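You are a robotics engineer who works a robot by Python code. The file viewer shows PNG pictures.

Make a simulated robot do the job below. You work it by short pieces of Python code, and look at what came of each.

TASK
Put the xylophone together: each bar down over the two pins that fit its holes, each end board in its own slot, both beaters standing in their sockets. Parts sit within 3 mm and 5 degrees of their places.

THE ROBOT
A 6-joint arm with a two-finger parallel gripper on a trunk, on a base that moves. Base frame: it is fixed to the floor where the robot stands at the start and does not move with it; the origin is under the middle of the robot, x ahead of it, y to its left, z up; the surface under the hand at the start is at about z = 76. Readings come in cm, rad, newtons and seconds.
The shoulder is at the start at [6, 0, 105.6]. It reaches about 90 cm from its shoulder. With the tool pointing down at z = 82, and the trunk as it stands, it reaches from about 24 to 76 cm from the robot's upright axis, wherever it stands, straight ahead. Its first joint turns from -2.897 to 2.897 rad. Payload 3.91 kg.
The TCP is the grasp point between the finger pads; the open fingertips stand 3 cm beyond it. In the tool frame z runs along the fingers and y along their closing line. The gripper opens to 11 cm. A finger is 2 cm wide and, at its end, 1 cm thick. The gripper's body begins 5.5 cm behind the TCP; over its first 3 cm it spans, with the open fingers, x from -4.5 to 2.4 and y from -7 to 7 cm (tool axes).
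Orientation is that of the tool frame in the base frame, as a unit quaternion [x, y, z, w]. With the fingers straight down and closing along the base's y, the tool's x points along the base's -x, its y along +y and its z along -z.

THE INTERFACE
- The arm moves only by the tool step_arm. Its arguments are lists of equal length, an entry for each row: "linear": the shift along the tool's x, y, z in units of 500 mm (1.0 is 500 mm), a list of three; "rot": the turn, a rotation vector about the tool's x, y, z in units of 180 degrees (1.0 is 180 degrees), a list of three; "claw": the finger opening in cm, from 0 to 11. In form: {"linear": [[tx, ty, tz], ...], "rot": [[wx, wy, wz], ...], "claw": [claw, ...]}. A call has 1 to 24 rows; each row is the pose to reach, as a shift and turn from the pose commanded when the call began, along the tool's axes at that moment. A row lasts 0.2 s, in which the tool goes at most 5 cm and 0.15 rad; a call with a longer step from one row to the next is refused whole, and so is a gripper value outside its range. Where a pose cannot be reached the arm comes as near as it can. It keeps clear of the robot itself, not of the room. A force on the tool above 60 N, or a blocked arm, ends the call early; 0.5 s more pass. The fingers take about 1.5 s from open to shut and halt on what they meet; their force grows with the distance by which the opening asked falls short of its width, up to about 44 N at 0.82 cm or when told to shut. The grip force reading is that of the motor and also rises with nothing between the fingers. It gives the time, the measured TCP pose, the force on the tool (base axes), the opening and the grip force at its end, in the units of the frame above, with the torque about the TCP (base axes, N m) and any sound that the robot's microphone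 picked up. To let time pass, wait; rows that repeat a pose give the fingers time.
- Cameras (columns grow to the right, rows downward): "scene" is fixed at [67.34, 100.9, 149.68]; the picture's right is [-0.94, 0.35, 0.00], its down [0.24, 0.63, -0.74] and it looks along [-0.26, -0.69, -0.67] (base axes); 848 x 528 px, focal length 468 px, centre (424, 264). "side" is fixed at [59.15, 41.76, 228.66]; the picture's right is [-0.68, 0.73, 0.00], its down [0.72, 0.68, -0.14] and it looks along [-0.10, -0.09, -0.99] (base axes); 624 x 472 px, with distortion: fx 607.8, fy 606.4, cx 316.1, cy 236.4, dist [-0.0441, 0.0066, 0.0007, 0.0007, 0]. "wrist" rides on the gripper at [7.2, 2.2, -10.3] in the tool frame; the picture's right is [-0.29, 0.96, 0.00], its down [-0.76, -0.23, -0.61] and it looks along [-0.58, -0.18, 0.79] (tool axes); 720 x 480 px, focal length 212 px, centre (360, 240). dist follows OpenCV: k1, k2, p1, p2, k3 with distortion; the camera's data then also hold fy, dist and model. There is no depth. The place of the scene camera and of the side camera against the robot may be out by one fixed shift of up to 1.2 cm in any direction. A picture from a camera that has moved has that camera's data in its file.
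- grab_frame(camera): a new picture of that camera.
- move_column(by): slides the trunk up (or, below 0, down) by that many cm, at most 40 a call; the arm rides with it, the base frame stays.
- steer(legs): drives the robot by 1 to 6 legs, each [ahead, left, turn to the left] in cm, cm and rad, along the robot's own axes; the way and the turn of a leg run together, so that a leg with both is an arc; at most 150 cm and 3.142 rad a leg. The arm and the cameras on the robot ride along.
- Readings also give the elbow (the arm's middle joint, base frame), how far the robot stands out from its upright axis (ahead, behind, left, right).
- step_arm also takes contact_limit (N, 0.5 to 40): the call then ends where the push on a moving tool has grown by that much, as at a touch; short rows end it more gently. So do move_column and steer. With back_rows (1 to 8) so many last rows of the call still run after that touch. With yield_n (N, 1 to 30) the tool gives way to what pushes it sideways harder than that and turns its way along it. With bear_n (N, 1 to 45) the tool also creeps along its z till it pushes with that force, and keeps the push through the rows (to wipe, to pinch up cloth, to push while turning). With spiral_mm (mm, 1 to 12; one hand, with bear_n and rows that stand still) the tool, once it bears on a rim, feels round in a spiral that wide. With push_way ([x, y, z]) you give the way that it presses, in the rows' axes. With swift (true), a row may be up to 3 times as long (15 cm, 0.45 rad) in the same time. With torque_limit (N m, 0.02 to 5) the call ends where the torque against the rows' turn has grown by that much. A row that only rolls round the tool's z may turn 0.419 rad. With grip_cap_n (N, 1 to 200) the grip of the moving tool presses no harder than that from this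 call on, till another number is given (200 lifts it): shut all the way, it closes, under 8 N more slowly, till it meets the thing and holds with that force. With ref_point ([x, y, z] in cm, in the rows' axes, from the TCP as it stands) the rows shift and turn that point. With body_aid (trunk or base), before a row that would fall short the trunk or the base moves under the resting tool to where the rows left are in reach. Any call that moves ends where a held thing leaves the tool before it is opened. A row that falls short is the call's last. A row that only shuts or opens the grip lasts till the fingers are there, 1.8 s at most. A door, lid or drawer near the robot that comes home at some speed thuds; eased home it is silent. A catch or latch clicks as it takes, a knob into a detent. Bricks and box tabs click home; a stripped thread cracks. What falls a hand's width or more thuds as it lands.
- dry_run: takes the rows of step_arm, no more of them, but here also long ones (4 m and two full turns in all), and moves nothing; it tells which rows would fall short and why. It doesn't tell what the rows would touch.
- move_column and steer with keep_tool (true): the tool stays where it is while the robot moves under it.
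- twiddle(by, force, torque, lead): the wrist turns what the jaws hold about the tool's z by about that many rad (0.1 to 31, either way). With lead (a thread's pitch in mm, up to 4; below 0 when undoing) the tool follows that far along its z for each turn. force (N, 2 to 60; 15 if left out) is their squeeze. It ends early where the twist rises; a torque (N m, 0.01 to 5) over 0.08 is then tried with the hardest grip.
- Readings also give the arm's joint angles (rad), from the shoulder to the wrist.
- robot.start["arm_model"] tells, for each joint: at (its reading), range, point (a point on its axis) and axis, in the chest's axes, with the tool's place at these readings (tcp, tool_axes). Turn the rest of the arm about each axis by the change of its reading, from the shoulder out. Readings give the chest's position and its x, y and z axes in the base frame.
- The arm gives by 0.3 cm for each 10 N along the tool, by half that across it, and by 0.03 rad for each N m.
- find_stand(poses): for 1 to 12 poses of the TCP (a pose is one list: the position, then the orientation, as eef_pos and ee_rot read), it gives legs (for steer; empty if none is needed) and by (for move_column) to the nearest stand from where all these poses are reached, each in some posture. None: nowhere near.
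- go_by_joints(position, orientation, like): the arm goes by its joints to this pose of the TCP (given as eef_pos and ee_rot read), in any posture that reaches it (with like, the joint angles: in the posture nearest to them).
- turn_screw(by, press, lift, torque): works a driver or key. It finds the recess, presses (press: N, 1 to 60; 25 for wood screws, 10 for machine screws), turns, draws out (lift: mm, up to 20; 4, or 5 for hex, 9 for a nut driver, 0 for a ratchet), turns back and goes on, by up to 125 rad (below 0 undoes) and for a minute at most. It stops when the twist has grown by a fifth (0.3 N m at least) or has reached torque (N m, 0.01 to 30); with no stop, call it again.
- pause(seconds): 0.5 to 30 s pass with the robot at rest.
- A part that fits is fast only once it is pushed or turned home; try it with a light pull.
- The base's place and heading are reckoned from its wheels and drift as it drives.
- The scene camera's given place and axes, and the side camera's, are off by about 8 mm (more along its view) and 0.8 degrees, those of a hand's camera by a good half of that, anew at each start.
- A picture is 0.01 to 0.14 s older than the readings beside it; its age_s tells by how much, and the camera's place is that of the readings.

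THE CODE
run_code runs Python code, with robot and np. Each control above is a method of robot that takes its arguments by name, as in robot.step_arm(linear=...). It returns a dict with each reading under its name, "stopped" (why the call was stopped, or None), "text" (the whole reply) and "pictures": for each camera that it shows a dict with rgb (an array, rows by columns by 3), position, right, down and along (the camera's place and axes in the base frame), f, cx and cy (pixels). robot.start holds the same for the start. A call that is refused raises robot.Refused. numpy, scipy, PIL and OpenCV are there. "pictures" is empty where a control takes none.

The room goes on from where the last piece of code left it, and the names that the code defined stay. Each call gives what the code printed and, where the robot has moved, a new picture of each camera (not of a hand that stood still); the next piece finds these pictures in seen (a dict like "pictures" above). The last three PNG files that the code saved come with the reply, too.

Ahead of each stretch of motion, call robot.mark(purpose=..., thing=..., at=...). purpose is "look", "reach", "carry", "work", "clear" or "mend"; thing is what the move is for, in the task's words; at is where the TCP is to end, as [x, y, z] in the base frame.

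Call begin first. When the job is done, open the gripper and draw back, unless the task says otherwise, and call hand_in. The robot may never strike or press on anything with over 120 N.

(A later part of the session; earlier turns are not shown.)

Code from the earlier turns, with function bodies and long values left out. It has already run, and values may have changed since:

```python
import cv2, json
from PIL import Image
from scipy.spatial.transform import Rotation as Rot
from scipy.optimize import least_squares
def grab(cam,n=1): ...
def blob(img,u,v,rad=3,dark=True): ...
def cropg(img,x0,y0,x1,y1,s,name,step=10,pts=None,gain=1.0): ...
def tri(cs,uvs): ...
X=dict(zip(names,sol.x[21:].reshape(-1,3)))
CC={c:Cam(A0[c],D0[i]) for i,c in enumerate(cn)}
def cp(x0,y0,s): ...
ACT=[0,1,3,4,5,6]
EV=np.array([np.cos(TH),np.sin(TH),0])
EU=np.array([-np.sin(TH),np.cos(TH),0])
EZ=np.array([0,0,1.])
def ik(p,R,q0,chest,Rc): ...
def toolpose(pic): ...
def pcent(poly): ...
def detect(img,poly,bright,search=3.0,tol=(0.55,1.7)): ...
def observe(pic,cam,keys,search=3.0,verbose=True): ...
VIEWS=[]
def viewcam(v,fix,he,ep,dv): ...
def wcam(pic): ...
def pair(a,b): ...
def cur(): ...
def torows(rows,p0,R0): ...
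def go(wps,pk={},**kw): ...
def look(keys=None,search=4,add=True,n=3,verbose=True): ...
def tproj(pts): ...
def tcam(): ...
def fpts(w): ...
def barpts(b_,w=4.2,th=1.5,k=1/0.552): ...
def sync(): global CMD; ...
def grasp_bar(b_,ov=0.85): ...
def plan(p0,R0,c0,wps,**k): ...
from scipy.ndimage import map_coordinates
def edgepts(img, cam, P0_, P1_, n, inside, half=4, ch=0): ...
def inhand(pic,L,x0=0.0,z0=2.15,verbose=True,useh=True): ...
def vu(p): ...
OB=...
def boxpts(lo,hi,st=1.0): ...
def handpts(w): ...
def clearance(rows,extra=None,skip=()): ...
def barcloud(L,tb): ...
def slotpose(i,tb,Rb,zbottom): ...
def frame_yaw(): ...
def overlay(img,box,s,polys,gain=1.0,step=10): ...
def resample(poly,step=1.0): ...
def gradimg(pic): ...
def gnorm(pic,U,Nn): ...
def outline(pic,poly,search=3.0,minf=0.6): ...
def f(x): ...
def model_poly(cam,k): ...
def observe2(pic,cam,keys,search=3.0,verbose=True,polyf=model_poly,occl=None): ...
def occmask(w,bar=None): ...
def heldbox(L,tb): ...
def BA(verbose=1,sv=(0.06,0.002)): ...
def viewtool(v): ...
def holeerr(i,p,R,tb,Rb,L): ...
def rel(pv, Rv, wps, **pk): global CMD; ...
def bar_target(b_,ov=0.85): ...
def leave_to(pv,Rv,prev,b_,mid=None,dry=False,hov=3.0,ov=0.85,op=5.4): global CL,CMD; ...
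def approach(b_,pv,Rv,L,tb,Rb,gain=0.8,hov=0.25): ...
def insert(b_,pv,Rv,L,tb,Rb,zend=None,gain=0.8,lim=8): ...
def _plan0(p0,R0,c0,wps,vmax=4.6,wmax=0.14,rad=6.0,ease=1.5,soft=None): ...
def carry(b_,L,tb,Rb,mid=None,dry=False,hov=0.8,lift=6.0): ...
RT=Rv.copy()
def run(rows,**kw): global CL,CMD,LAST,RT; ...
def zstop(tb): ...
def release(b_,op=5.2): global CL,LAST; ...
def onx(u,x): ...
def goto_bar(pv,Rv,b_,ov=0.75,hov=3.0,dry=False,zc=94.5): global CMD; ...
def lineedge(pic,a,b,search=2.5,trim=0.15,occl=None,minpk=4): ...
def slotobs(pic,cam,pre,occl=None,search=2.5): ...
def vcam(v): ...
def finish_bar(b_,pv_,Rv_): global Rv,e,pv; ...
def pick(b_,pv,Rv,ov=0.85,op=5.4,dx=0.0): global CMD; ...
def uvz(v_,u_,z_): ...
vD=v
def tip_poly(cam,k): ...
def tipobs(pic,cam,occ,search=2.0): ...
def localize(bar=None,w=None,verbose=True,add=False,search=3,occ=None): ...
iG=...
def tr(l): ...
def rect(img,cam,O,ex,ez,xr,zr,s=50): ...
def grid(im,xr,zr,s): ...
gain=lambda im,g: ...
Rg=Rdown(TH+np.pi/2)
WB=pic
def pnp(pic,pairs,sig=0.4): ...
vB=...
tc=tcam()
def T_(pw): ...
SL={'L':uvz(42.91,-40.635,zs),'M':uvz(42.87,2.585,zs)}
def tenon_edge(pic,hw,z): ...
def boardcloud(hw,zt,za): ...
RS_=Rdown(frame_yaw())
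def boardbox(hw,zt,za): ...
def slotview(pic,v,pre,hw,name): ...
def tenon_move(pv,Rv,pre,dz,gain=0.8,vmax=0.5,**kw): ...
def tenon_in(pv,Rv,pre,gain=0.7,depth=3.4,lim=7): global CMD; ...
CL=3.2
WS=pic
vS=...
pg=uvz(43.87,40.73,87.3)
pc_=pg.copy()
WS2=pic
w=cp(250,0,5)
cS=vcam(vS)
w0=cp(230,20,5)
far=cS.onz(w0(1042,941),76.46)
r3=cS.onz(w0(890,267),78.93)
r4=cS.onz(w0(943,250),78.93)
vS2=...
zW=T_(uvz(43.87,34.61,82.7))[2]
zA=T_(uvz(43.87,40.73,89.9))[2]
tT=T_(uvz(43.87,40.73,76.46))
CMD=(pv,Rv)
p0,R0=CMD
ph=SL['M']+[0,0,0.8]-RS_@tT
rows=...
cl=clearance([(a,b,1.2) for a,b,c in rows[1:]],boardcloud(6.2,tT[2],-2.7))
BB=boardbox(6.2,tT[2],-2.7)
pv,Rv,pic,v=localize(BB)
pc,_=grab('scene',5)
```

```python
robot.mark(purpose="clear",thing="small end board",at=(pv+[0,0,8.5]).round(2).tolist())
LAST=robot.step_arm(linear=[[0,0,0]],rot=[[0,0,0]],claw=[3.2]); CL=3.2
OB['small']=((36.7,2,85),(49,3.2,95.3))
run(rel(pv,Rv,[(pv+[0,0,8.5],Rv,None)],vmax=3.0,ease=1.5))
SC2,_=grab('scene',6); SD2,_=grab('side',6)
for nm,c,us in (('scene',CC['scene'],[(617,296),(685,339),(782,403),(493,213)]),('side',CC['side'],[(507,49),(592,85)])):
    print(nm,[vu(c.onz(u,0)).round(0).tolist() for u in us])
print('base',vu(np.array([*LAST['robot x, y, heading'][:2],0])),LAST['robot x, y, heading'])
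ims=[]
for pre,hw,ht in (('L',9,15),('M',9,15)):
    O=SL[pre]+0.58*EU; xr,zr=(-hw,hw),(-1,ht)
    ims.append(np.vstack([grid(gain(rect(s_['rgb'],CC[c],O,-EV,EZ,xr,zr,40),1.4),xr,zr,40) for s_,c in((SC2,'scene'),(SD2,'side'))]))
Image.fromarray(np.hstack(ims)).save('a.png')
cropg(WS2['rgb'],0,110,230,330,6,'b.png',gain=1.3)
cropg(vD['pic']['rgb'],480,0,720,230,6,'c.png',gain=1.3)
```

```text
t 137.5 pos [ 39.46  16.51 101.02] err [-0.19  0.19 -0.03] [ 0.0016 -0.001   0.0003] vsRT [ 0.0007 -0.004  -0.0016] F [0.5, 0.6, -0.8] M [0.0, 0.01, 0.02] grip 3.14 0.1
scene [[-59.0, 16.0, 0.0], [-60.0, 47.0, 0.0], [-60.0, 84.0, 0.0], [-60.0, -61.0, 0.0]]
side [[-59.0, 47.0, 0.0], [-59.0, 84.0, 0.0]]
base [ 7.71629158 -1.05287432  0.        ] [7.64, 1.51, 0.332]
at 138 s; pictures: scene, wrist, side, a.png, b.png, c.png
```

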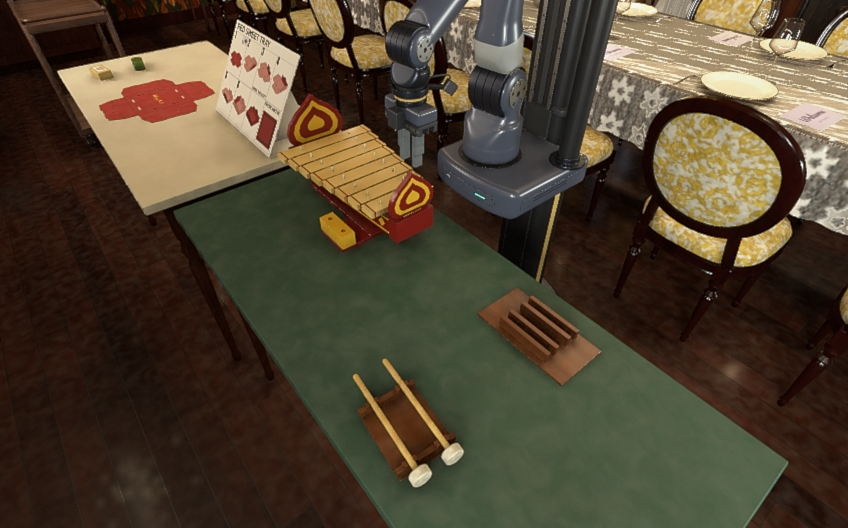

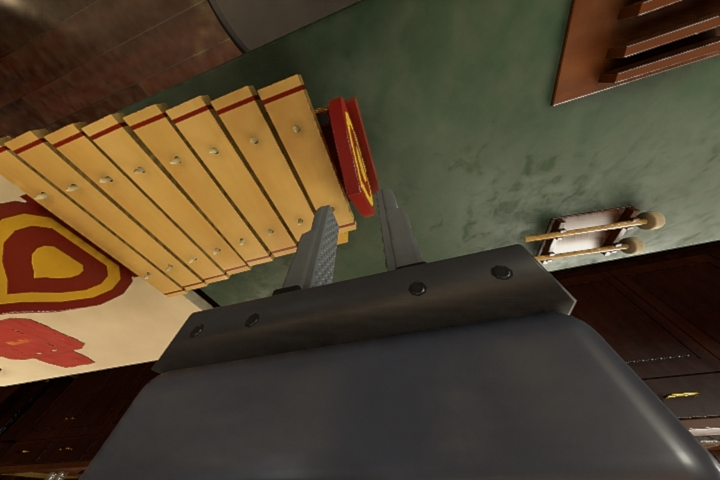

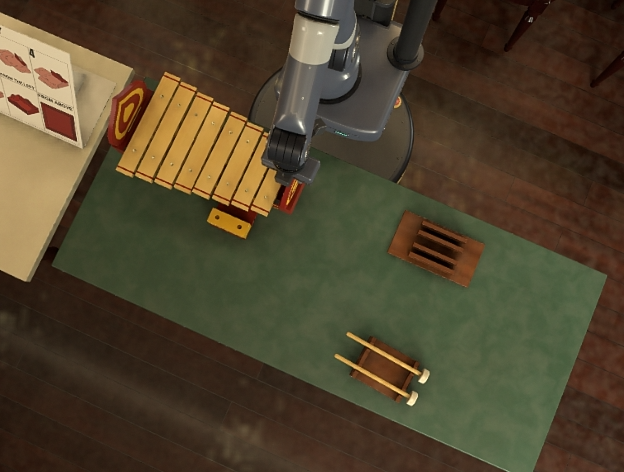

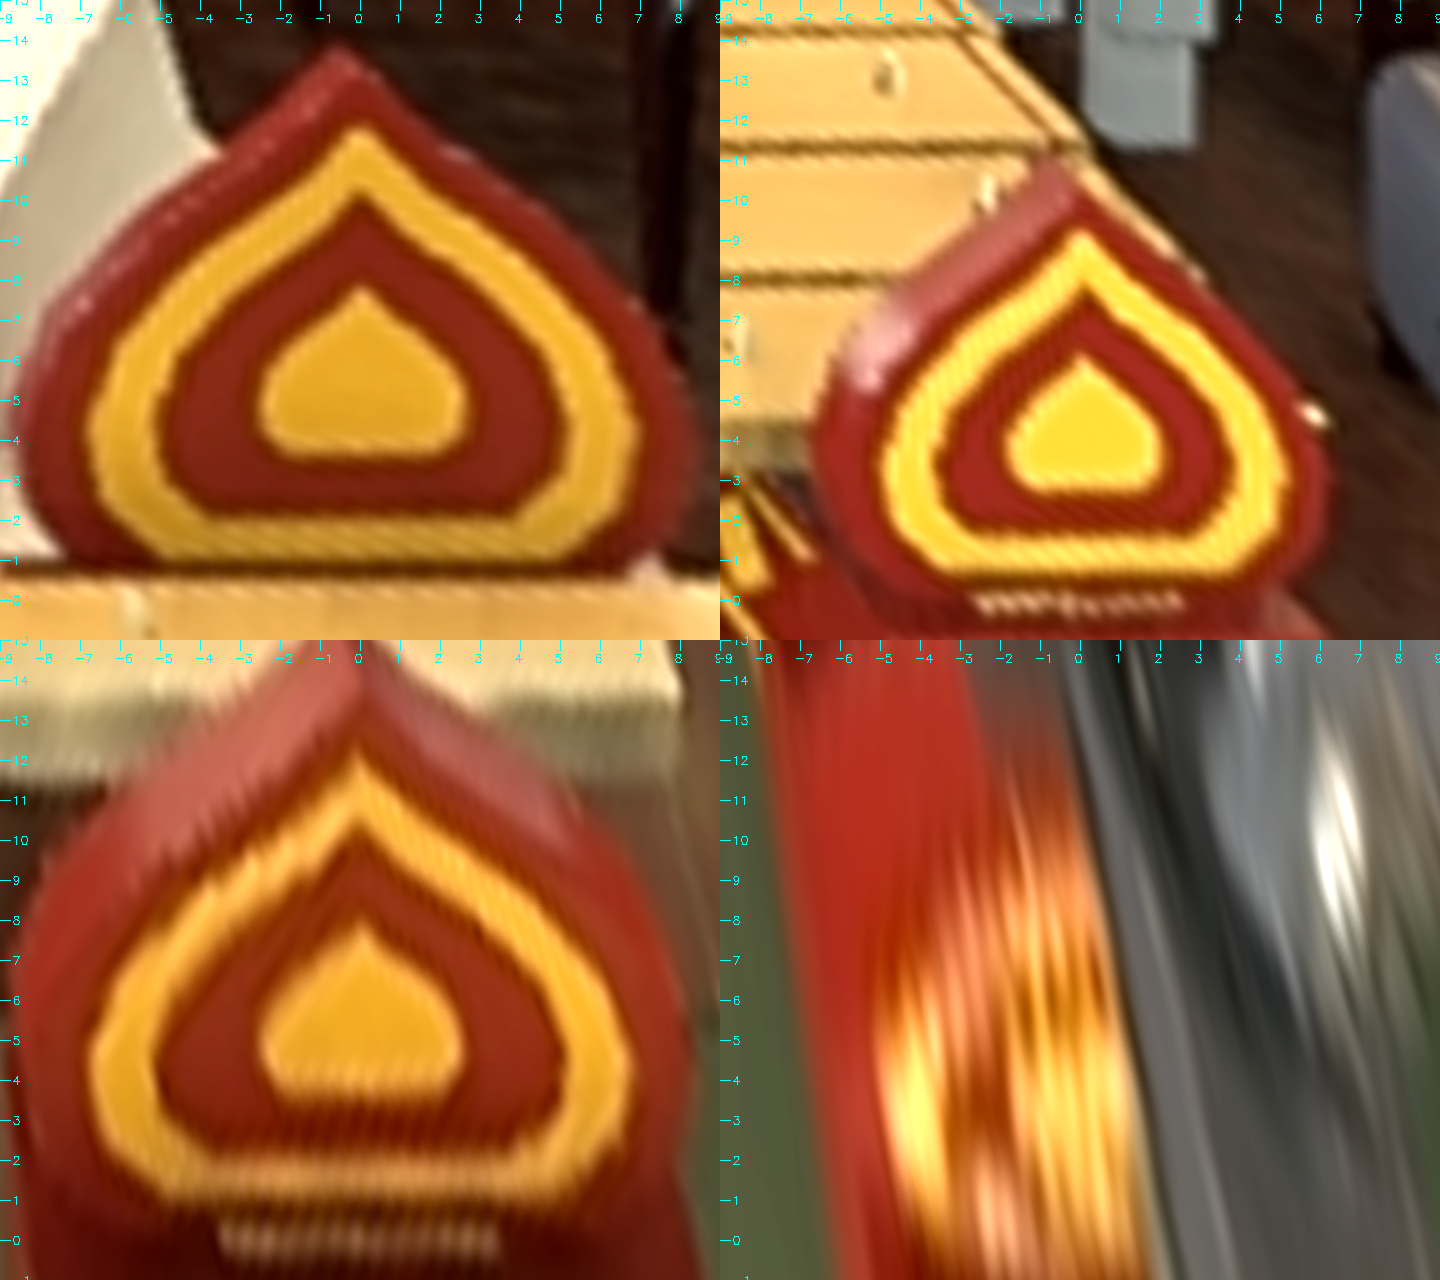

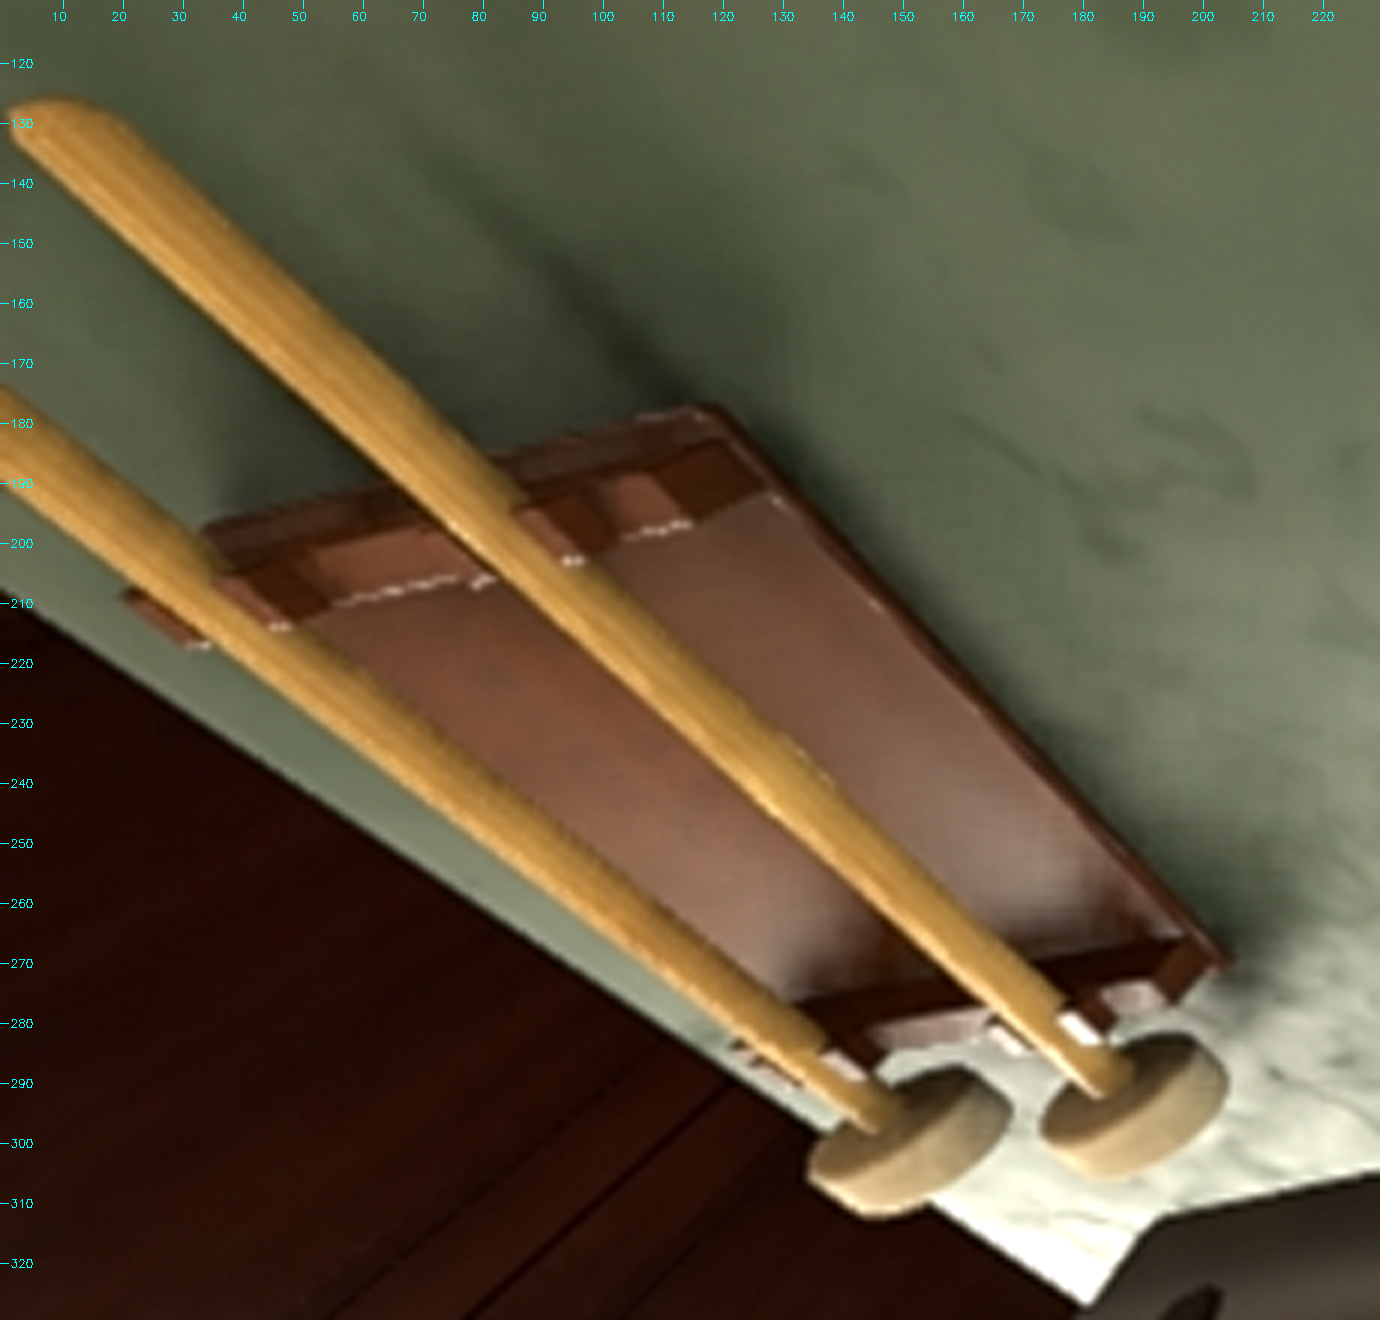

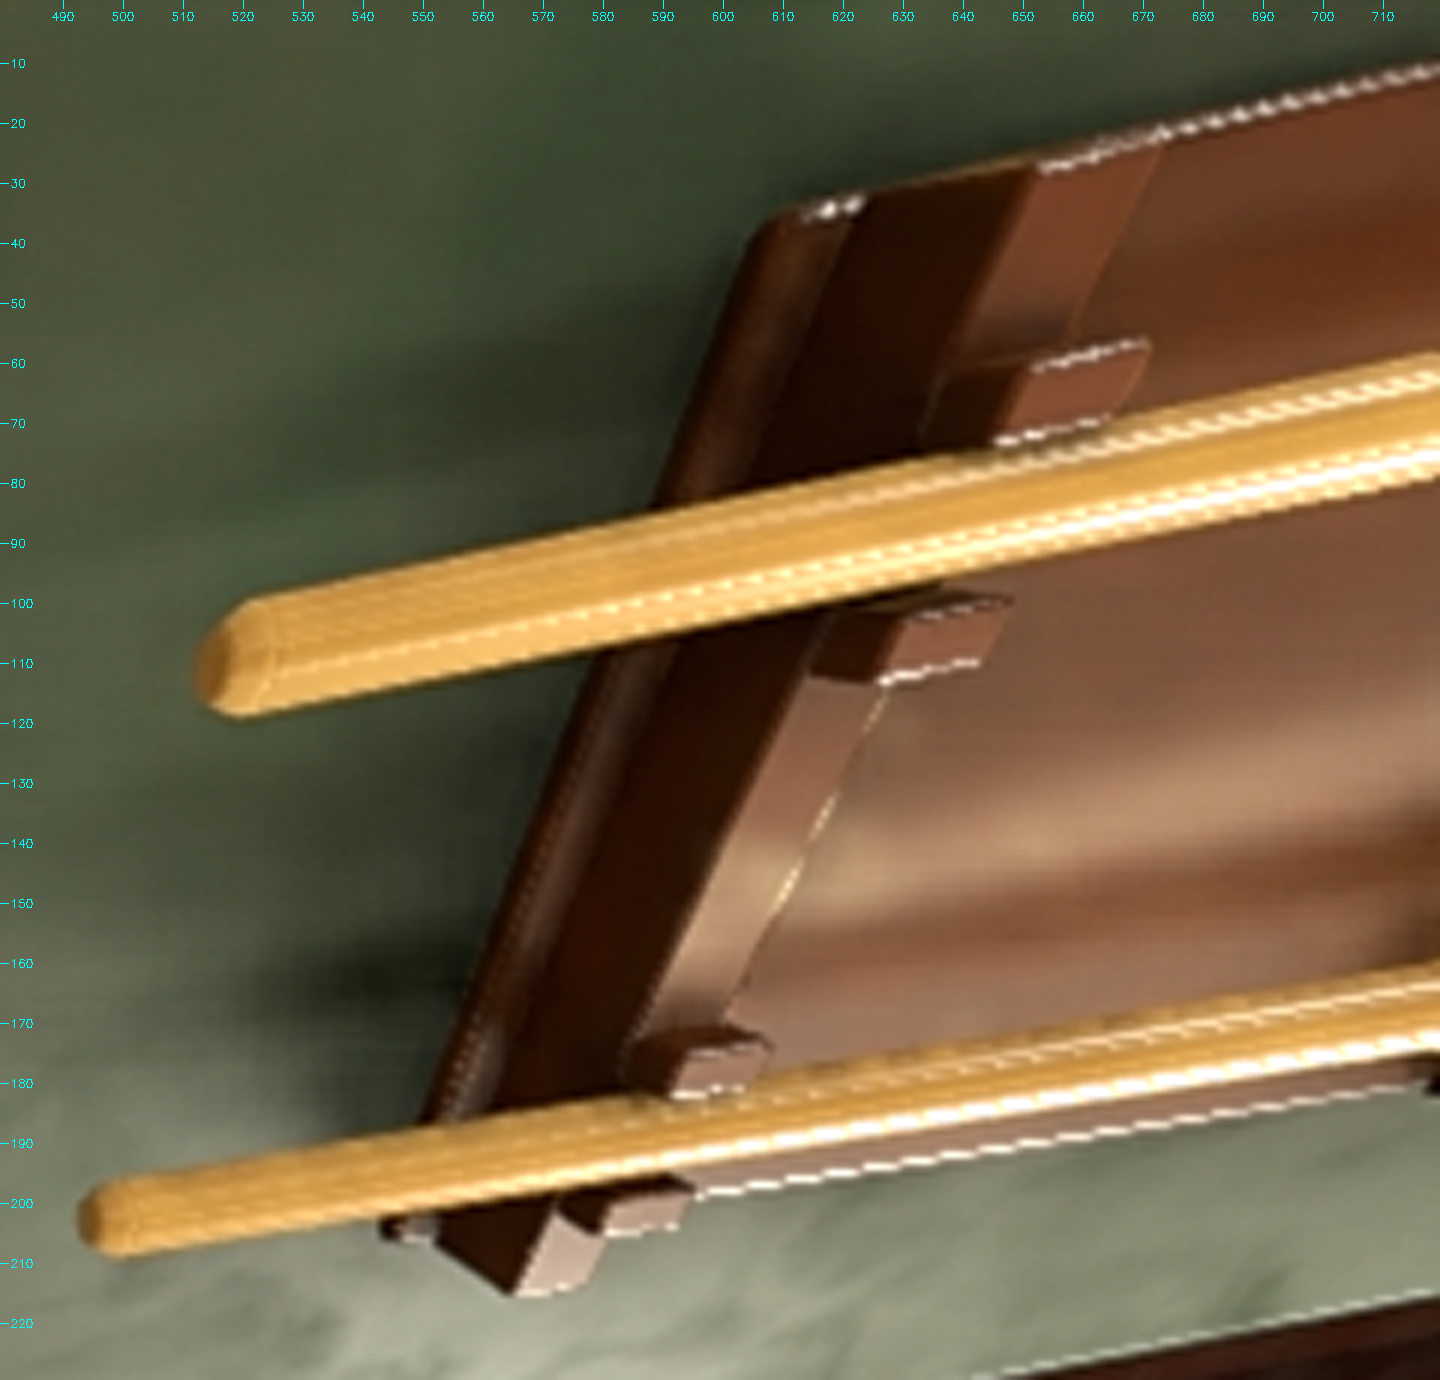

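```python
RB=0.5
def sil(cam,P,d,r):
    n=np.cross(d,P-cam.t); n/=np.linalg.norm(n,axis=-1,keepdims=True); return n
def rod_edges(pic,cam,tip,d,ss,r=RB,search=2.5,occ=None):
    out=[]
    for s in ss:
        P=tip+d*s
        if ((P-cam.t)@cam.R)[2]<4: continue
        n=sil(cam,P,d,r); e=[]
        for sg in(-1,1):
            u=cam.proj(P+sg*r*n); t=cam.proj(P+sg*r*n+0.1*d)-u; t/=np.linalg.norm(t); nn=np.array([t[1],-t[0]])
            if (u-cam.proj(P))@nn<0: nn=-nn
            Hh,Ww=pic['f32'].shape[:2]
            if not(6<u[0]<Ww-6 and 6<u[1]<Hh-6) or (occ is not None and occ[int(u[1]),int(u[0])]): break
            wpx=np.linalg.norm(u-cam.proj(P)); x=np.arange(-min(search,wpx*0.8)-1,search+1.01,0.1)
            f_=pic['f32']; g=np.mean([map_coordinates(f_[...,0]-f_[...,2],[u[1]+k*t[1]+x*nn[1],u[0]+k*t[0]+x*nn[0]],order=1)*0.5+0.5*map_coordinates(f_[...,1],[u[1]+k*t[1]+x*nn[1],u[0]+k*t[0]+x*nn[0]],order=1) for k in(-1,0,1)],0)
            gr=g[:-14]-g[14:]; i=gr.argmax()
            if gr[i]<12 or i==0 or i==len(gr)-1: break
            wv=np.clip(gr-0.6*gr[i],0,None)*(np.abs(np.arange(len(gr))-i)<12); e.append(u+nn*((x[7:-7]*wv).sum()/wv.sum()))
        if len(e)==2: out+=[(-1,e[0]),(1,e[1])]
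    return out
def rod_res(cam,tip,d,r,E):
    o=[]
    for sg,u in E:
        ray=cam.ray(u); m=np.cross(d,ray); m/=np.linalg.norm(m)
        t_=np.linalg.lstsq(np.stack([ray,-d],1),tip-cam.t,rcond=None)[0][0]; z=t_*(ray@cam.R[:,2])
        o.append((((cam.t-tip)@m)-sg*r)*cam.f/z)
    return np.array(o)
def rod_poly(cam,tip,d,r=RB,ln=1.5,ch=0.25,rt=0.28):
    e1=np.cross(d,[0.3,0.5,0.81]); e1/=np.linalg.norm(e1); e2=np.cross(d,e1); an=np.linspace(0,2*np.pi,24,endpoint=False); cs=np.outer(np.cos(an),e1)+np.outer(np.sin(an),e2)
    return cv2.convexHull(cam.proj(np.vstack([tip+rt*cs,tip+ch*d+r*cs,tip+ln*d+r*cs])).astype(np.float32))[:,0]
def rod_tip(pic,cam,tip,d,search=4):
    # shift along the axis that puts the end outline on the strongest edge
    best=[]
    ss=np.arange(-0.5,0.51,0.02)
    for s in ss:
        Q,Nn=resample(rod_poly(cam,tip+s*d,d),0.7); ax=cam.proj(tip-d)-cam.proj(tip); ax/=np.linalg.norm(ax); m=Nn@ax>0.6
        if Q[m].min()<2 or Q[m][:,0].max()>pic['f32'].shape[1]-3: return None
        best.append(gnorm(pic,Q[m],Nn[m]).mean())
    best=np.array(best); wv=np.clip(best-0.85*best.max(),0,None); return (ss*wv).sum()/wv.sum()
RV=[('side',SD2,CC['side'],None),('scene',SC2,CC['scene'],None),('D',vD['pic'],vcam(vD),occmask(6)),('G',VIEWS[iG]['pic'],vcam(VIEWS[iG]),occmask(6)),('B',WB,vcam(vB),occmask(4.2)),('S',WS,vcam(vS),occmask(4)),('S2',WS2,vcam(vS2),occmask(1.2))]
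ROD={}
for nm,t0 in ((1,(69.36,28.5,78.6)),(2,(75.35,28.0,78.6))):
    tip=uvz(*t0); d=Rot.from_euler('z',np.radians(103.8)).apply([1,0,0]); r=0.5
    for it in range(3):
        EE=[rod_edges(p_,c_,tip,d,[1,1.7,2.4,3.1,3.8,4.5,8,9,10,11,12,13,14,15,16],r,3 if it==0 else 2,o_) for _,p_,c_,o_ in RV]
        e1=np.cross(d,EZ); e1/=np.linalg.norm(e1)
        def up(x):
            dd=d+x[2]*e1+x[3]*EZ; return tip+x[0]*e1+x[1]*EZ,dd/np.linalg.norm(dd),x[4]
        def f(x):
            t_,d_,r_=up(x); return np.concatenate([rod_res(c_,t_,d_,r_,E)*(1 if o_ is None else 0.5) for (_,p_,c_,o_),E in zip(RV,EE)])
        so=least_squares(f,[0,0,0,0,r],loss='soft_l1',f_scale=0.3); tip,d,r=up(so.x)
    ts=[rod_tip(p_,c_,tip,d) for _,p_,c_,o_ in RV]; print(nm,vu(tip).round(2),vu(d).round(4),round(r,3),[(n_,len(E),np.round(np.mean(rod_res(c_,tip,d,r,E)),2) if E else None) for (n_,p_,c_,o_),E in zip(RV,EE)],[None if t is None else round(t,2) for t in ts])
    tip=tip+d*np.median([t for t in ts if t is not None]); ROD[nm]=(tip,d); print(vu(tip))
a=cp(320,320,10); b=cp(340,345,8)
print('head centre along',(tri([CC['side'],CC['scene']],[a(1043,563),b(900,873)])-ROD[1][0])@ROD[1][1])
w6=cp(480,0,6); cD=vcam(vD); print('post top',vu(tri([cD,vcam(vS2)],[w6(1150,340),cp(0,110,6)(585,562)])))
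```

```text
1 [69.29 28.51 78.48] [0.0935 0.9956 0.0023] 0.48 [('side', 30, np.float64(-0.03)), ('scene', 30, np.float64(-0.07)), ('D', 16, np.float64(0.27)), ('G', 16, np.float64(0.07)), ('B', 30, np.float64(0.39)), ('S', 30, np.float64(-0.16)), ('S2', 30, np.float64(-0.43))] [np.float64(0.1), np.float64(0.03), np.float64(0.03), np.float64(0.05), np.float64(0.06), np.float64(0.04), None]
[69.29847514 28.54979441 78.48409987]
2 [75.28 28.01 78.48] [0.0925 0.9957 0.0051] 0.455 [('side', 30, np.float64(-0.0)), ('scene', 30, np.float64(-0.03)), ('D', 22, np.float64(0.09)), ('G', 10, np.float64(-0.2)), ('B', 28, np.float64(0.33)), ('S', 30, np.float64(-0.15)), ('S2', 16, np.float64(-0.56))] [np.float64(0.04), np.float64(-0.05), np.float64(-0.06), np.float64(0.04), np.float64(0.04), np.float64(0.0), None]
[75.28575052 28.02691813 78.47640469]
head centre along 21.23826872787427
post top [68.90128264 35.52495692 78.72197371]
at 138 s; pictures: none, as the robot has not moved
```

```python
AL=np.radians(35); LG=12.0; ZG=1.8
def beater_pick(nm):
    tip,d=ROD[nm]; t=-d.copy(); t[2]=0; t/=np.linalg.norm(t)
    z=-np.cos(AL)*EZ+np.sin(AL)*t; x=np.cos(AL)*t+np.sin(AL)*EZ; R=np.stack([x,np.cross(z,x),z],1)
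    return tip+d*LG-ZG*z,R
dT=np.array([np.cos(AL),0,np.sin(AL)]); tipT=np.array([0,0,ZG])+LG*dT
def beater_place(k,dz,tipT,dT,psi=0.0):
    h=-np.cos(psi)*EU-np.sin(psi)*EV; z=np.cos(AL)*h-np.sin(AL)*EZ; x=-np.cos(AL)*EZ-np.sin(AL)*h; R=np.stack([x,np.cross(z,x),z],1)
    dw=R@dT; ax=np.cross(dw,-EZ); R=Rot.from_rotvec(ax).as_matrix()@R
    return X[k]+[0,0,dz]-R@tipT,R
def rodcloud(tipT,dT):
    an=np.linspace(0,2*np.pi,10,endpoint=False); e1=np.array([0,1.,0]); e2=np.cross(dT,e1); cs=np.outer(np.cos(an),e1)+np.outer(np.sin(an),e2)
    return np.vstack([tipT-dT*s+cs*0.5 for s in np.arange(0,21,1.5)]+[tipT-dT*s+cs*1.85 for s in(20.4,22.3)])
def simulate(rows,q,ch,Rc,every=1):
    for i,(p,R,c) in enumerate(rows):
        q2,e=ik(p,R,q,ch,Rc)
        if i%every==0 or i==len(rows)-1 or e>0.05: print(i,vu(p).round(1),q2[ACT].round(2),round(e,2),'dq',np.abs(q2-q).max().round(2))
        q=q2
    return q
ch=np.array(LAST['chest position'])+2*EV+35*EU; Rc=Rot.from_euler('z',0.336).as_matrix()
OB['chest']=((-10,15,80),(29,52,89)); OB['armbase']=((6,25,80),(25,43,112)); OB['bars']=((29.3,-38.2,85),(56.5,-29,86.8)); OB['bars2']=((31,-29,85),(55.1,-19.4,86.8)); OB['bars3']=((32,-19.4,85),(53.9,-9.6,86.8)); OB['bars4']=((33,-9.6,85),(52.5,0,86.8))
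OB.pop('beaters',None); OB['b1']=((68.8,28.5,76),(73.3,51,79)); OB['b2']=((74.8,28,76),(79.3,50.5,79)); OB['h1']=((69.3,48.6,76),(73.3,51,80.4)); OB['h2']=((75.3,48.1,76),(79.3,50.5,80.4))
q=np.array(LAST['joint angles']); p0=CMD[0]+2*EV+35*EU; R0=CMD[1]
for nm,k in((1,'S0'),(2,'S1')):
    pg,Rg=beater_pick(nm)
    rows=plan(p0,R0,3.2,[(pg+[0,0,12],Rg,3.2),(pg+[0,0,4],Rg,3.2),(pg,Rg,3.2)],vmax=4.8); print('to pick',len(rows),clearance(rows,skip=('b1','b2'))); q=simulate(rows,q,ch,Rc,4)
    ph,Rh=beater_place(k,1.0,tipT,dT)
    rows=plan(pg,Rg,1,[(pg+[0,0,7],Rg,None),(uvz(69,32,99),None,None),(ph+[0,0,4]+2*EV+3*EU,Rh,None),(ph,Rh,None)],vmax=4.8,wmax=0.147); print('carry',len(rows),clearance(rows[2:],rodcloud(tipT,dT))); q=simulate(rows,q,ch,Rc,2)
    pe,Re=beater_place(k,-3.6,tipT,dT); print('end',vu(pe).round(1),clearance([(ph,Rh,1),(pe,Re,3),(pe,Re,3)]))
    p0,R0=pe+6*EU+[0,0,5],Re
```

```text
to pick 18 {'h1': (1.5, 16), 'h2': (2.6, 16)}
0 [ 45.5  37.7 100.8] [-0.13  0.18  1.97 -0.02  1.01  0.11] 0.0 dq 0.03
4 [54.2 39.  97.7] [-0.22  0.52  1.64 -0.19  1.16 -0.21] 0.0 dq 0.09
8 [63.  40.4 94.6] [-0.29  0.82  1.28 -0.38  1.33 -0.59] 0.0 dq 0.1
12 [70.5 41.5 88.7] [-0.33  1.1   0.99 -0.56  1.37 -0.94] 0.0 dq 0.09
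16 [70.5 41.5 80.3] [-0.33  1.26  0.95 -0.58  1.27 -0.87] 0.0 dq 0.02
17 [70.5 41.5 80. ] [-0.33  1.27  0.95 -0.58  1.26 -0.87] 0.0 dq 0.01
carry 28 {'frame': (3.7, 24), 'sock': (0.9, 24), 'bars3': (2.0, 24), 'bars4': (3.7, 16)}
0 [70.5 41.5 81.5] [-0.33  1.24  0.96 -0.58  1.28 -0.88] 0.0 dq 0.03
2 [70.3 40.2 88.5] [-0.31  1.08  1.04 -0.58  1.32 -0.83] 0.0 dq 0.09
4 [69.8 37.1 92.6] [-0.27  0.96  1.14 -0.62  1.27 -0.58] 0.0 dq 0.12
6 [69.2 33.8 96.3] [-0.22  0.85  1.23 -0.67  1.24 -0.33] 0.0 dq 0.12
8 [68.3 29.7 98.5] [-0.16  0.77  1.32 -0.74  1.18 -0.07] 0.0 dq 0.13
10 [67.1 24.9 98.9] [-0.08  0.72  1.41 -0.83  1.09  0.21] 0.0 dq 0.15
12 [65.7 19.9 98.9] [ 0.01  0.7   1.49 -0.93  1.01  0.51] 0.0 dq 0.15
14 [64.4 14.9 98.8] [ 0.1   0.69  1.54 -1.03  0.95  0.81] 0.0 dq 0.15
16 [63.   9.9 98.8] [ 0.2   0.69  1.56 -1.13  0.9   1.1 ] 0.0 dq 0.14
18 [61.7  4.9 98.7] [ 0.3   0.71  1.55 -1.21  0.87  1.37] 0.0 dq 0.14
20 [60.4 -0.2 98.7] [ 0.39  0.74  1.52 -1.26  0.85  1.62] 0.0 dq 0.12
22 [59.  -5.2 98.6] [ 0.49  0.78  1.46 -1.29  0.83  1.85] 0.0 dq 0.11
24 [57.4 -9.  96.6] [ 0.57  0.84  1.43 -1.35  0.79  1.99] 0.0 dq 0.04
26 [ 56.5 -10.4  94.8] [ 0.6   0.87  1.43 -1.4   0.76  2.04] 0.0 dq 0.02
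27 [ 56.4 -10.5  94.6] [ 0.61  0.88  1.43 -1.41  0.75  2.05] 0.0 dq 0.01
end [ 56.4 -10.5  90. ] {'frame': (2.9, 1), 'pins': (2.6, 1), 'small': (3.3, 1), 'bars3': (0.7, 1), 'bars4': (2.5, 1)}
to pick 29 {'small': (1.9, 0), 'h1': (2.5, 27), 'h2': (1.5, 27)}
0 [56.7 -3.9 95. ] [ 0.48  0.81  1.56 -1.4   0.82  2.11] 0.0 dq 0.13
4 [60.1  4.  94.4] [ 0.32  0.79  1.6  -1.33  0.84  1.65] 0.0 dq 0.13
8 [63.7 12.  93.9] [ 0.16  0.79  1.57 -1.17  0.87  1.09] 0.0 dq 0.15
12 [67.2 20.1 93.4] [ 0.01  0.83  1.45 -0.96  0.95  0.47] 0.0 dq 0.16
16 [70.8 28.1 92.9] [-0.12  0.92  1.24 -0.76  1.11 -0.14] 0.0 dq 0.15
20 [74.3 36.1 92.3] [-0.23  1.07  0.93 -0.61  1.35 -0.74] 0.0 dq 0.15
24 [76.5 41.  85.1] [-0.29  1.32  0.65 -0.56  1.46 -1.03] 0.0 dq 0.06
28 [76.5 41.  80. ] [-0.29  1.41  0.61 -0.57  1.41 -1.  ] 0.0 dq 0.01
carry 28 {'frame': (3.7, 24), 'sock': (0.9, 24), 'small': (1.6, 24), 'bars3': (3.9, 24), 'bars4': (3.4, 24)}
0 [76.5 41.  81.6] [-0.29  1.38  0.63 -0.57  1.42 -1.01] 0.0 dq 0.03
2 [75.6 39.9 88.3] [-0.28  1.22  0.76 -0.57  1.42 -0.93] 0.0 dq 0.11
4 [73.5 37.4 91.8] [-0.26  1.06  0.97 -0.62  1.33 -0.63] 0.0 dq 0.15
6 [71.4 34.9 95.2] [-0.23  0.93  1.13 -0.67  1.26 -0.34] 0.0 dq 0.14
8 [69.4 31.8 97.7] [-0.2   0.82  1.26 -0.73  1.2  -0.06] 0.0 dq 0.14
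10 [67.7 27.9 98.9] [-0.14  0.75  1.37 -0.81  1.14  0.24] 0.0 dq 0.15
12 [66.3 23.4 98.9] [-0.07  0.71  1.46 -0.91  1.07  0.54] 0.0 dq 0.15
14 [64.8 18.9 98.8] [ 0.01  0.69  1.53 -1.    1.01  0.85] 0.0 dq 0.15
16 [63.4 14.3 98.8] [ 0.1   0.69  1.57 -1.1   0.97  1.14] 0.0 dq 0.15
18 [61.9  9.7 98.7] [ 0.19  0.69  1.59 -1.18  0.94  1.43] 0.0 dq 0.14
20 [60.5  5.2 98.7] [ 0.28  0.71  1.58 -1.24  0.92  1.69] 0.0 dq 0.13
22 [59.1  0.6 98.6] [ 0.38  0.73  1.55 -1.27  0.91  1.94] 0.0 dq 0.12
24 [57.4 -3.  96.6] [ 0.46  0.78  1.54 -1.34  0.86  2.09] 0.0 dq 0.05
26 [56.5 -4.4 94.8] [ 0.49  0.82  1.55 -1.4   0.82  2.15] 0.0 dq 0.02
27 [56.4 -4.5 94.6] [ 0.5   0.82  1.55 -1.41  0.82  2.15] 0.0 dq 0.01
end [56.4 -4.5 90. ] {'frame': (2.9, 1), 'pins': (2.6, 1), 'small': (1.4, 1), 'bars3': (3.0, 1), 'bars4': (1.5, 1)}
at 138 s; pictures: none, as the robot has not moved
```

```python
pv,Rv,pic,v=localize(); Rbefore=toolpose(pic)[1]
robot.mark(purpose="reach",thing="first beater",at=beater_pick(1)[0].round(2).tolist())
LAST=robot.steer(legs=[[2,35,0]]); print(LAST['text'])
pic,_=grab('wrist',4); WD=pic; c=wcam(pic)
RACK=[uvz(46.83,29.89,76.46),uvz(34.97,29.92,76.46),far,uvz(39.64,34.83,78.93),uvz(38.68,34.79,78.93),r3,r4,uvz(45.59,34.84,78.94),uvz(44.71,34.81,78.93),uvz(43.12,34.84,78.94),uvz(42.18,34.79,78.93)]
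pts=[c.proj(p) for p in RACK]+[c.proj(ROD[n][0]) for n in ROD]+[c.proj(X[k]+[0,0,1.2]) for k in X if k[0] in 'nf']
cropg(pic['rgb'],0,0,480,330,3.2,'a.png',step=20,pts=pts,gain=1.3)
```

```text
loc ['n0', 'n1', 'n2', 'n4'] bad [] rms 0.2 dv [-0.006  0.032  0.02  -0.001  0.001 -0.001] p [ 39.5   16.52 101.03]
time: 140.0
eef_pos: [29.52, 49.96, 101.06]
ee_rot: [-0.166, 0.986, -0.001, 0.002]
ft_force: [0.1, -0.8, -0.1]
moment: [0.0, 0.01, 0.01]
grip_width: 3.14
gripper_force: 0.0
joint angles: [-0.133, 0.141, 0.0, 1.995, -0.003, 1.002, 0.143]
elbow: [5.73, 37.75, 142.36]
trunk travel left (down, up): [-49.6, 9.4]
robot x, y, heading: [-1.91, 34.71, 0.339]
stands out: [39.5, 29.6, 29.6, 29.6]
chest position: [-1.82, 34.71, 105.56]
chest axes: [[0.9419, 0.3358, -0.0002], [-0.3358, 0.9419, -0.0006], [0.0, 0.0006, 1.0]]
at 140 s; pictures: scene, wrist, side, a.png
```

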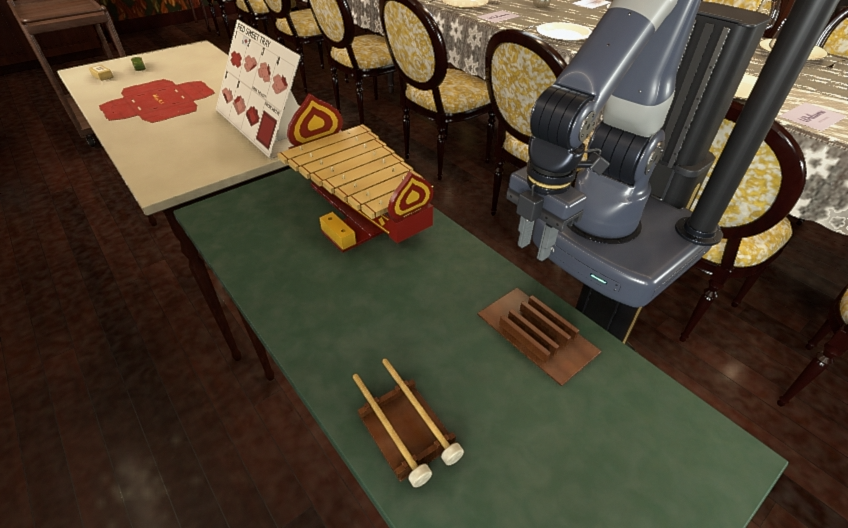

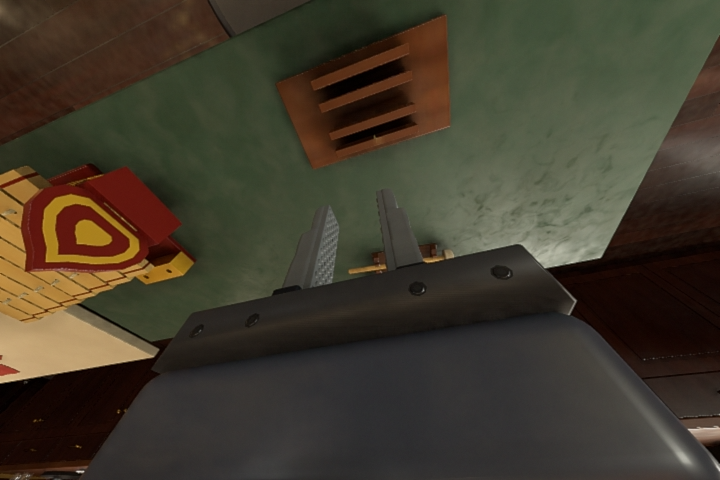

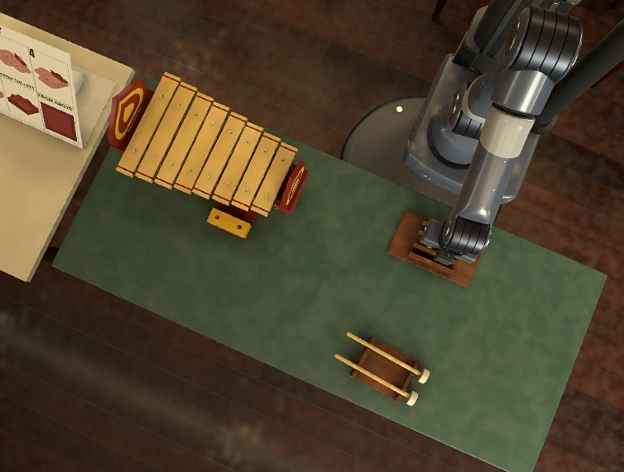

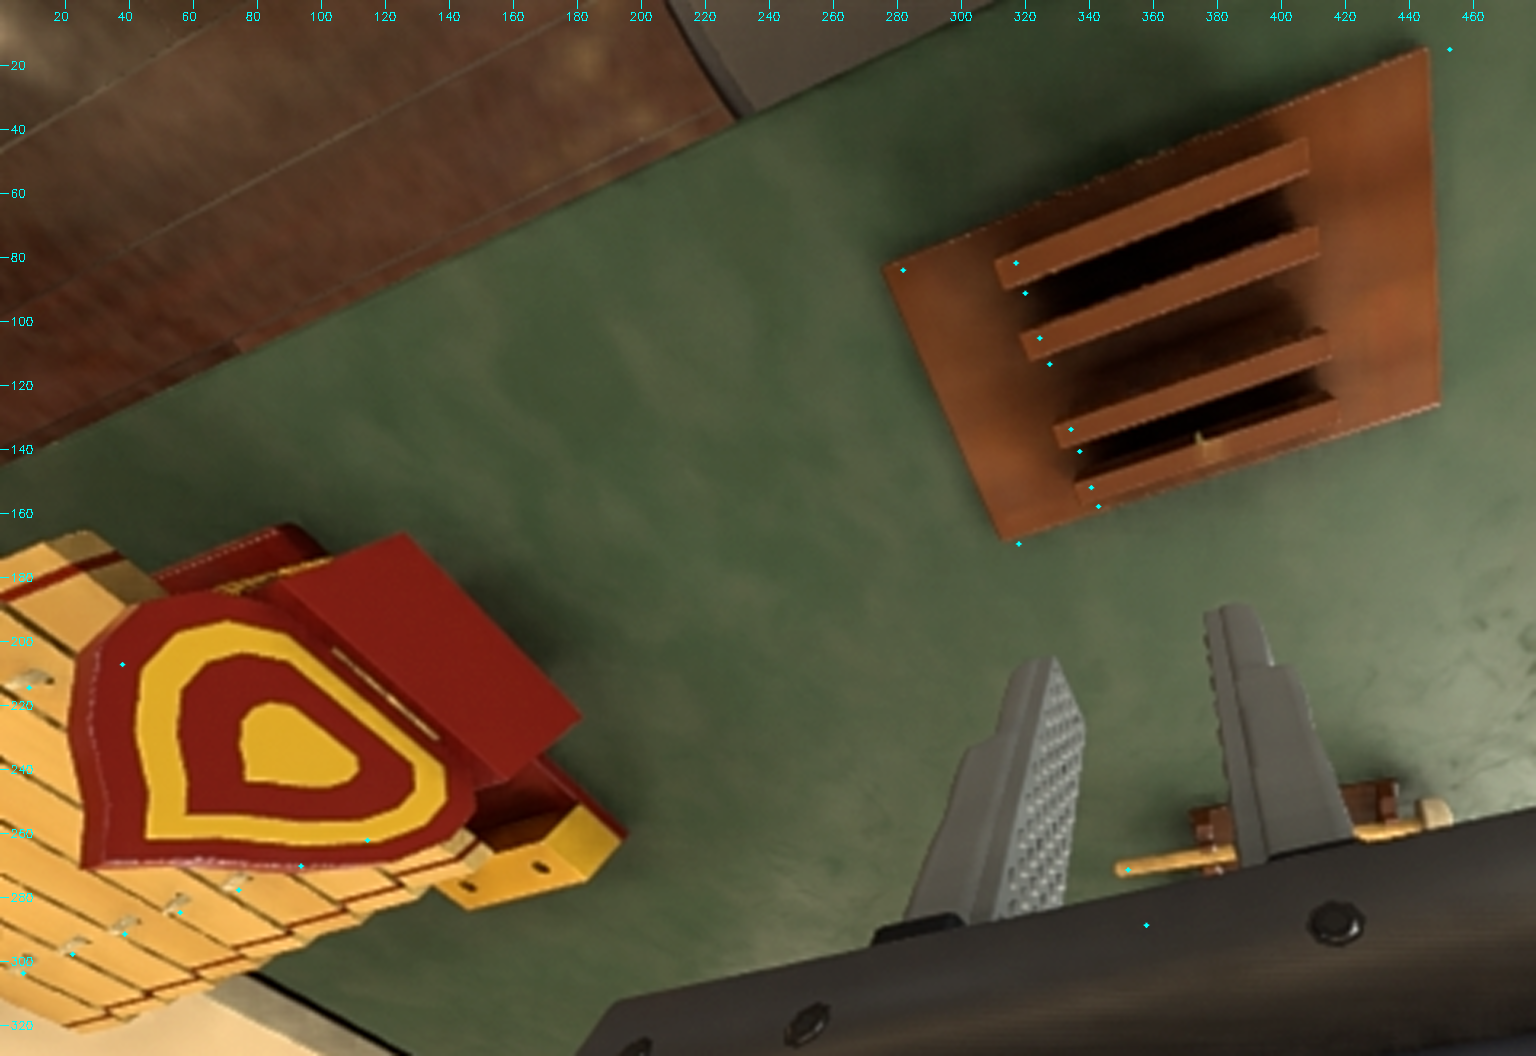

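```python
w=cp(0,0,3.2)
pairs=[(RACK[0],w(1001,542)),(RACK[1],w(883,266)),(far,w(1428,47)),(RACK[3],w(1029,361)),(RACK[4],w(1019,335)),(r3,w(1005,291)),(r4,w(995,261)),(RACK[9],w(1062,449)),(RACK[10],w(1055,427)),(ROD[1][0],w(1116,869))]
for k,u in (('S0',w(469,887)),('S1',w(541,867))): pairs.append((X[k],np.array(blob(WD['f32'],*u,4))))
P=np.array([p for p,u in pairs]); U=np.array([u for p,u in pairs]); c0=wcam(WD); piv=np.array([-1.9,34.7,0])
def Emat(e): Rz=Rot.from_euler('z',e[2]).as_matrix(); return Rz,piv-Rz@piv+[e[0],e[1],0]
def f(x):
    import copy; c=copy.copy(c0); Rz,t=Emat(x[:3]); c.t=c.t+c.R@x[3:6]; c.R=c.R@Rot.from_rotvec(x[6:]).as_matrix(); c.t=Rz@c.t+t; c.R=Rz@c.R
    return np.concatenate([((c.proj(P)-U)/0.4).ravel(),x[3:6]/0.07,x[6:]/0.002])
so=least_squares(f,np.zeros(9),loss='soft_l1'); print(so.x.round(4),(so.fun[:-6]*.4).round(1))
ER,Et=Emat(so.x[:3]); _grab0=grab
def grab(cam,n=1):
    p,r=_grab0(cam,n)
    if cam=='wrist':
        p['position']=ER@p['position']+Et
        for k in('right','down','along'): p[k]=ER@p[k]
    return p,r
def tobase(p): return (ER.T@(np.asarray(p)-Et)).round(2).tolist()
CMD=cur(); dR=Rot.from_matrix(CMD[1]@Rbefore.T).as_rotvec(); RT=Rot.from_rotvec([0,0,dR[2]]).as_matrix()@RT; print(vu(CMD[0]),dR)
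assert np.abs(so.fun[:-6]*.4).max()<1.5
pg,Rg=beater_pick(1)
rows=plan(*CMD,CL,[(pg+[0,0,11],Rg,3.2),(pg+[0,0,3.2],Rg,3.2)],vmax=4.6); print(len(rows),clearance(rows))
robot.mark(purpose="reach",thing="first beater",at=tobase(pg)); run(rows)
pic,_=grab('wrist',4); c=wcam(pic)
pts=[c.proj(ROD[n][0]+ROD[n][1]*s) for n in ROD for s in range(0,21,2)]
cropg(pic['rgb'],180,0,560,300,4,'a.png',step=20,pts=pts,gain=1.2)
```

```text
[ 4.460e-02  7.773e-01 -3.000e-04  0.000e+00  7.000e-04 -9.000e-04
  2.000e-04  3.000e-04  3.000e-04] [ 0.6  0.1  0.1  0.5 -0.1 -0.3  0.3  0.2  0.2  0.2 -0.1 -0.1 -0.  -0.2
 -0.2  0.1 -0.8  0.   0.2 -0.1 -0.1 -0.2 -0.1 -0.1]
[ 44.43827512  38.32173504 101.08319299] [-0.00104007 -0.00067914  0.00516715]
17 {'b1': (1.2, 15), 'b2': (2.1, 15)}
t 144.3 pos [52.98 62.34 83.37] err [-0.23  0.16  0.19] [-0.0017  0.0011 -0.0035] vsRT [ 0.002  -0.0001 -0.0036] F [-0.2, -1.1, 0.2] M [-0.03, 0.01, 0.02] grip 3.14 0.0
at 144 s; pictures: scene, wrist, side, a.png
```

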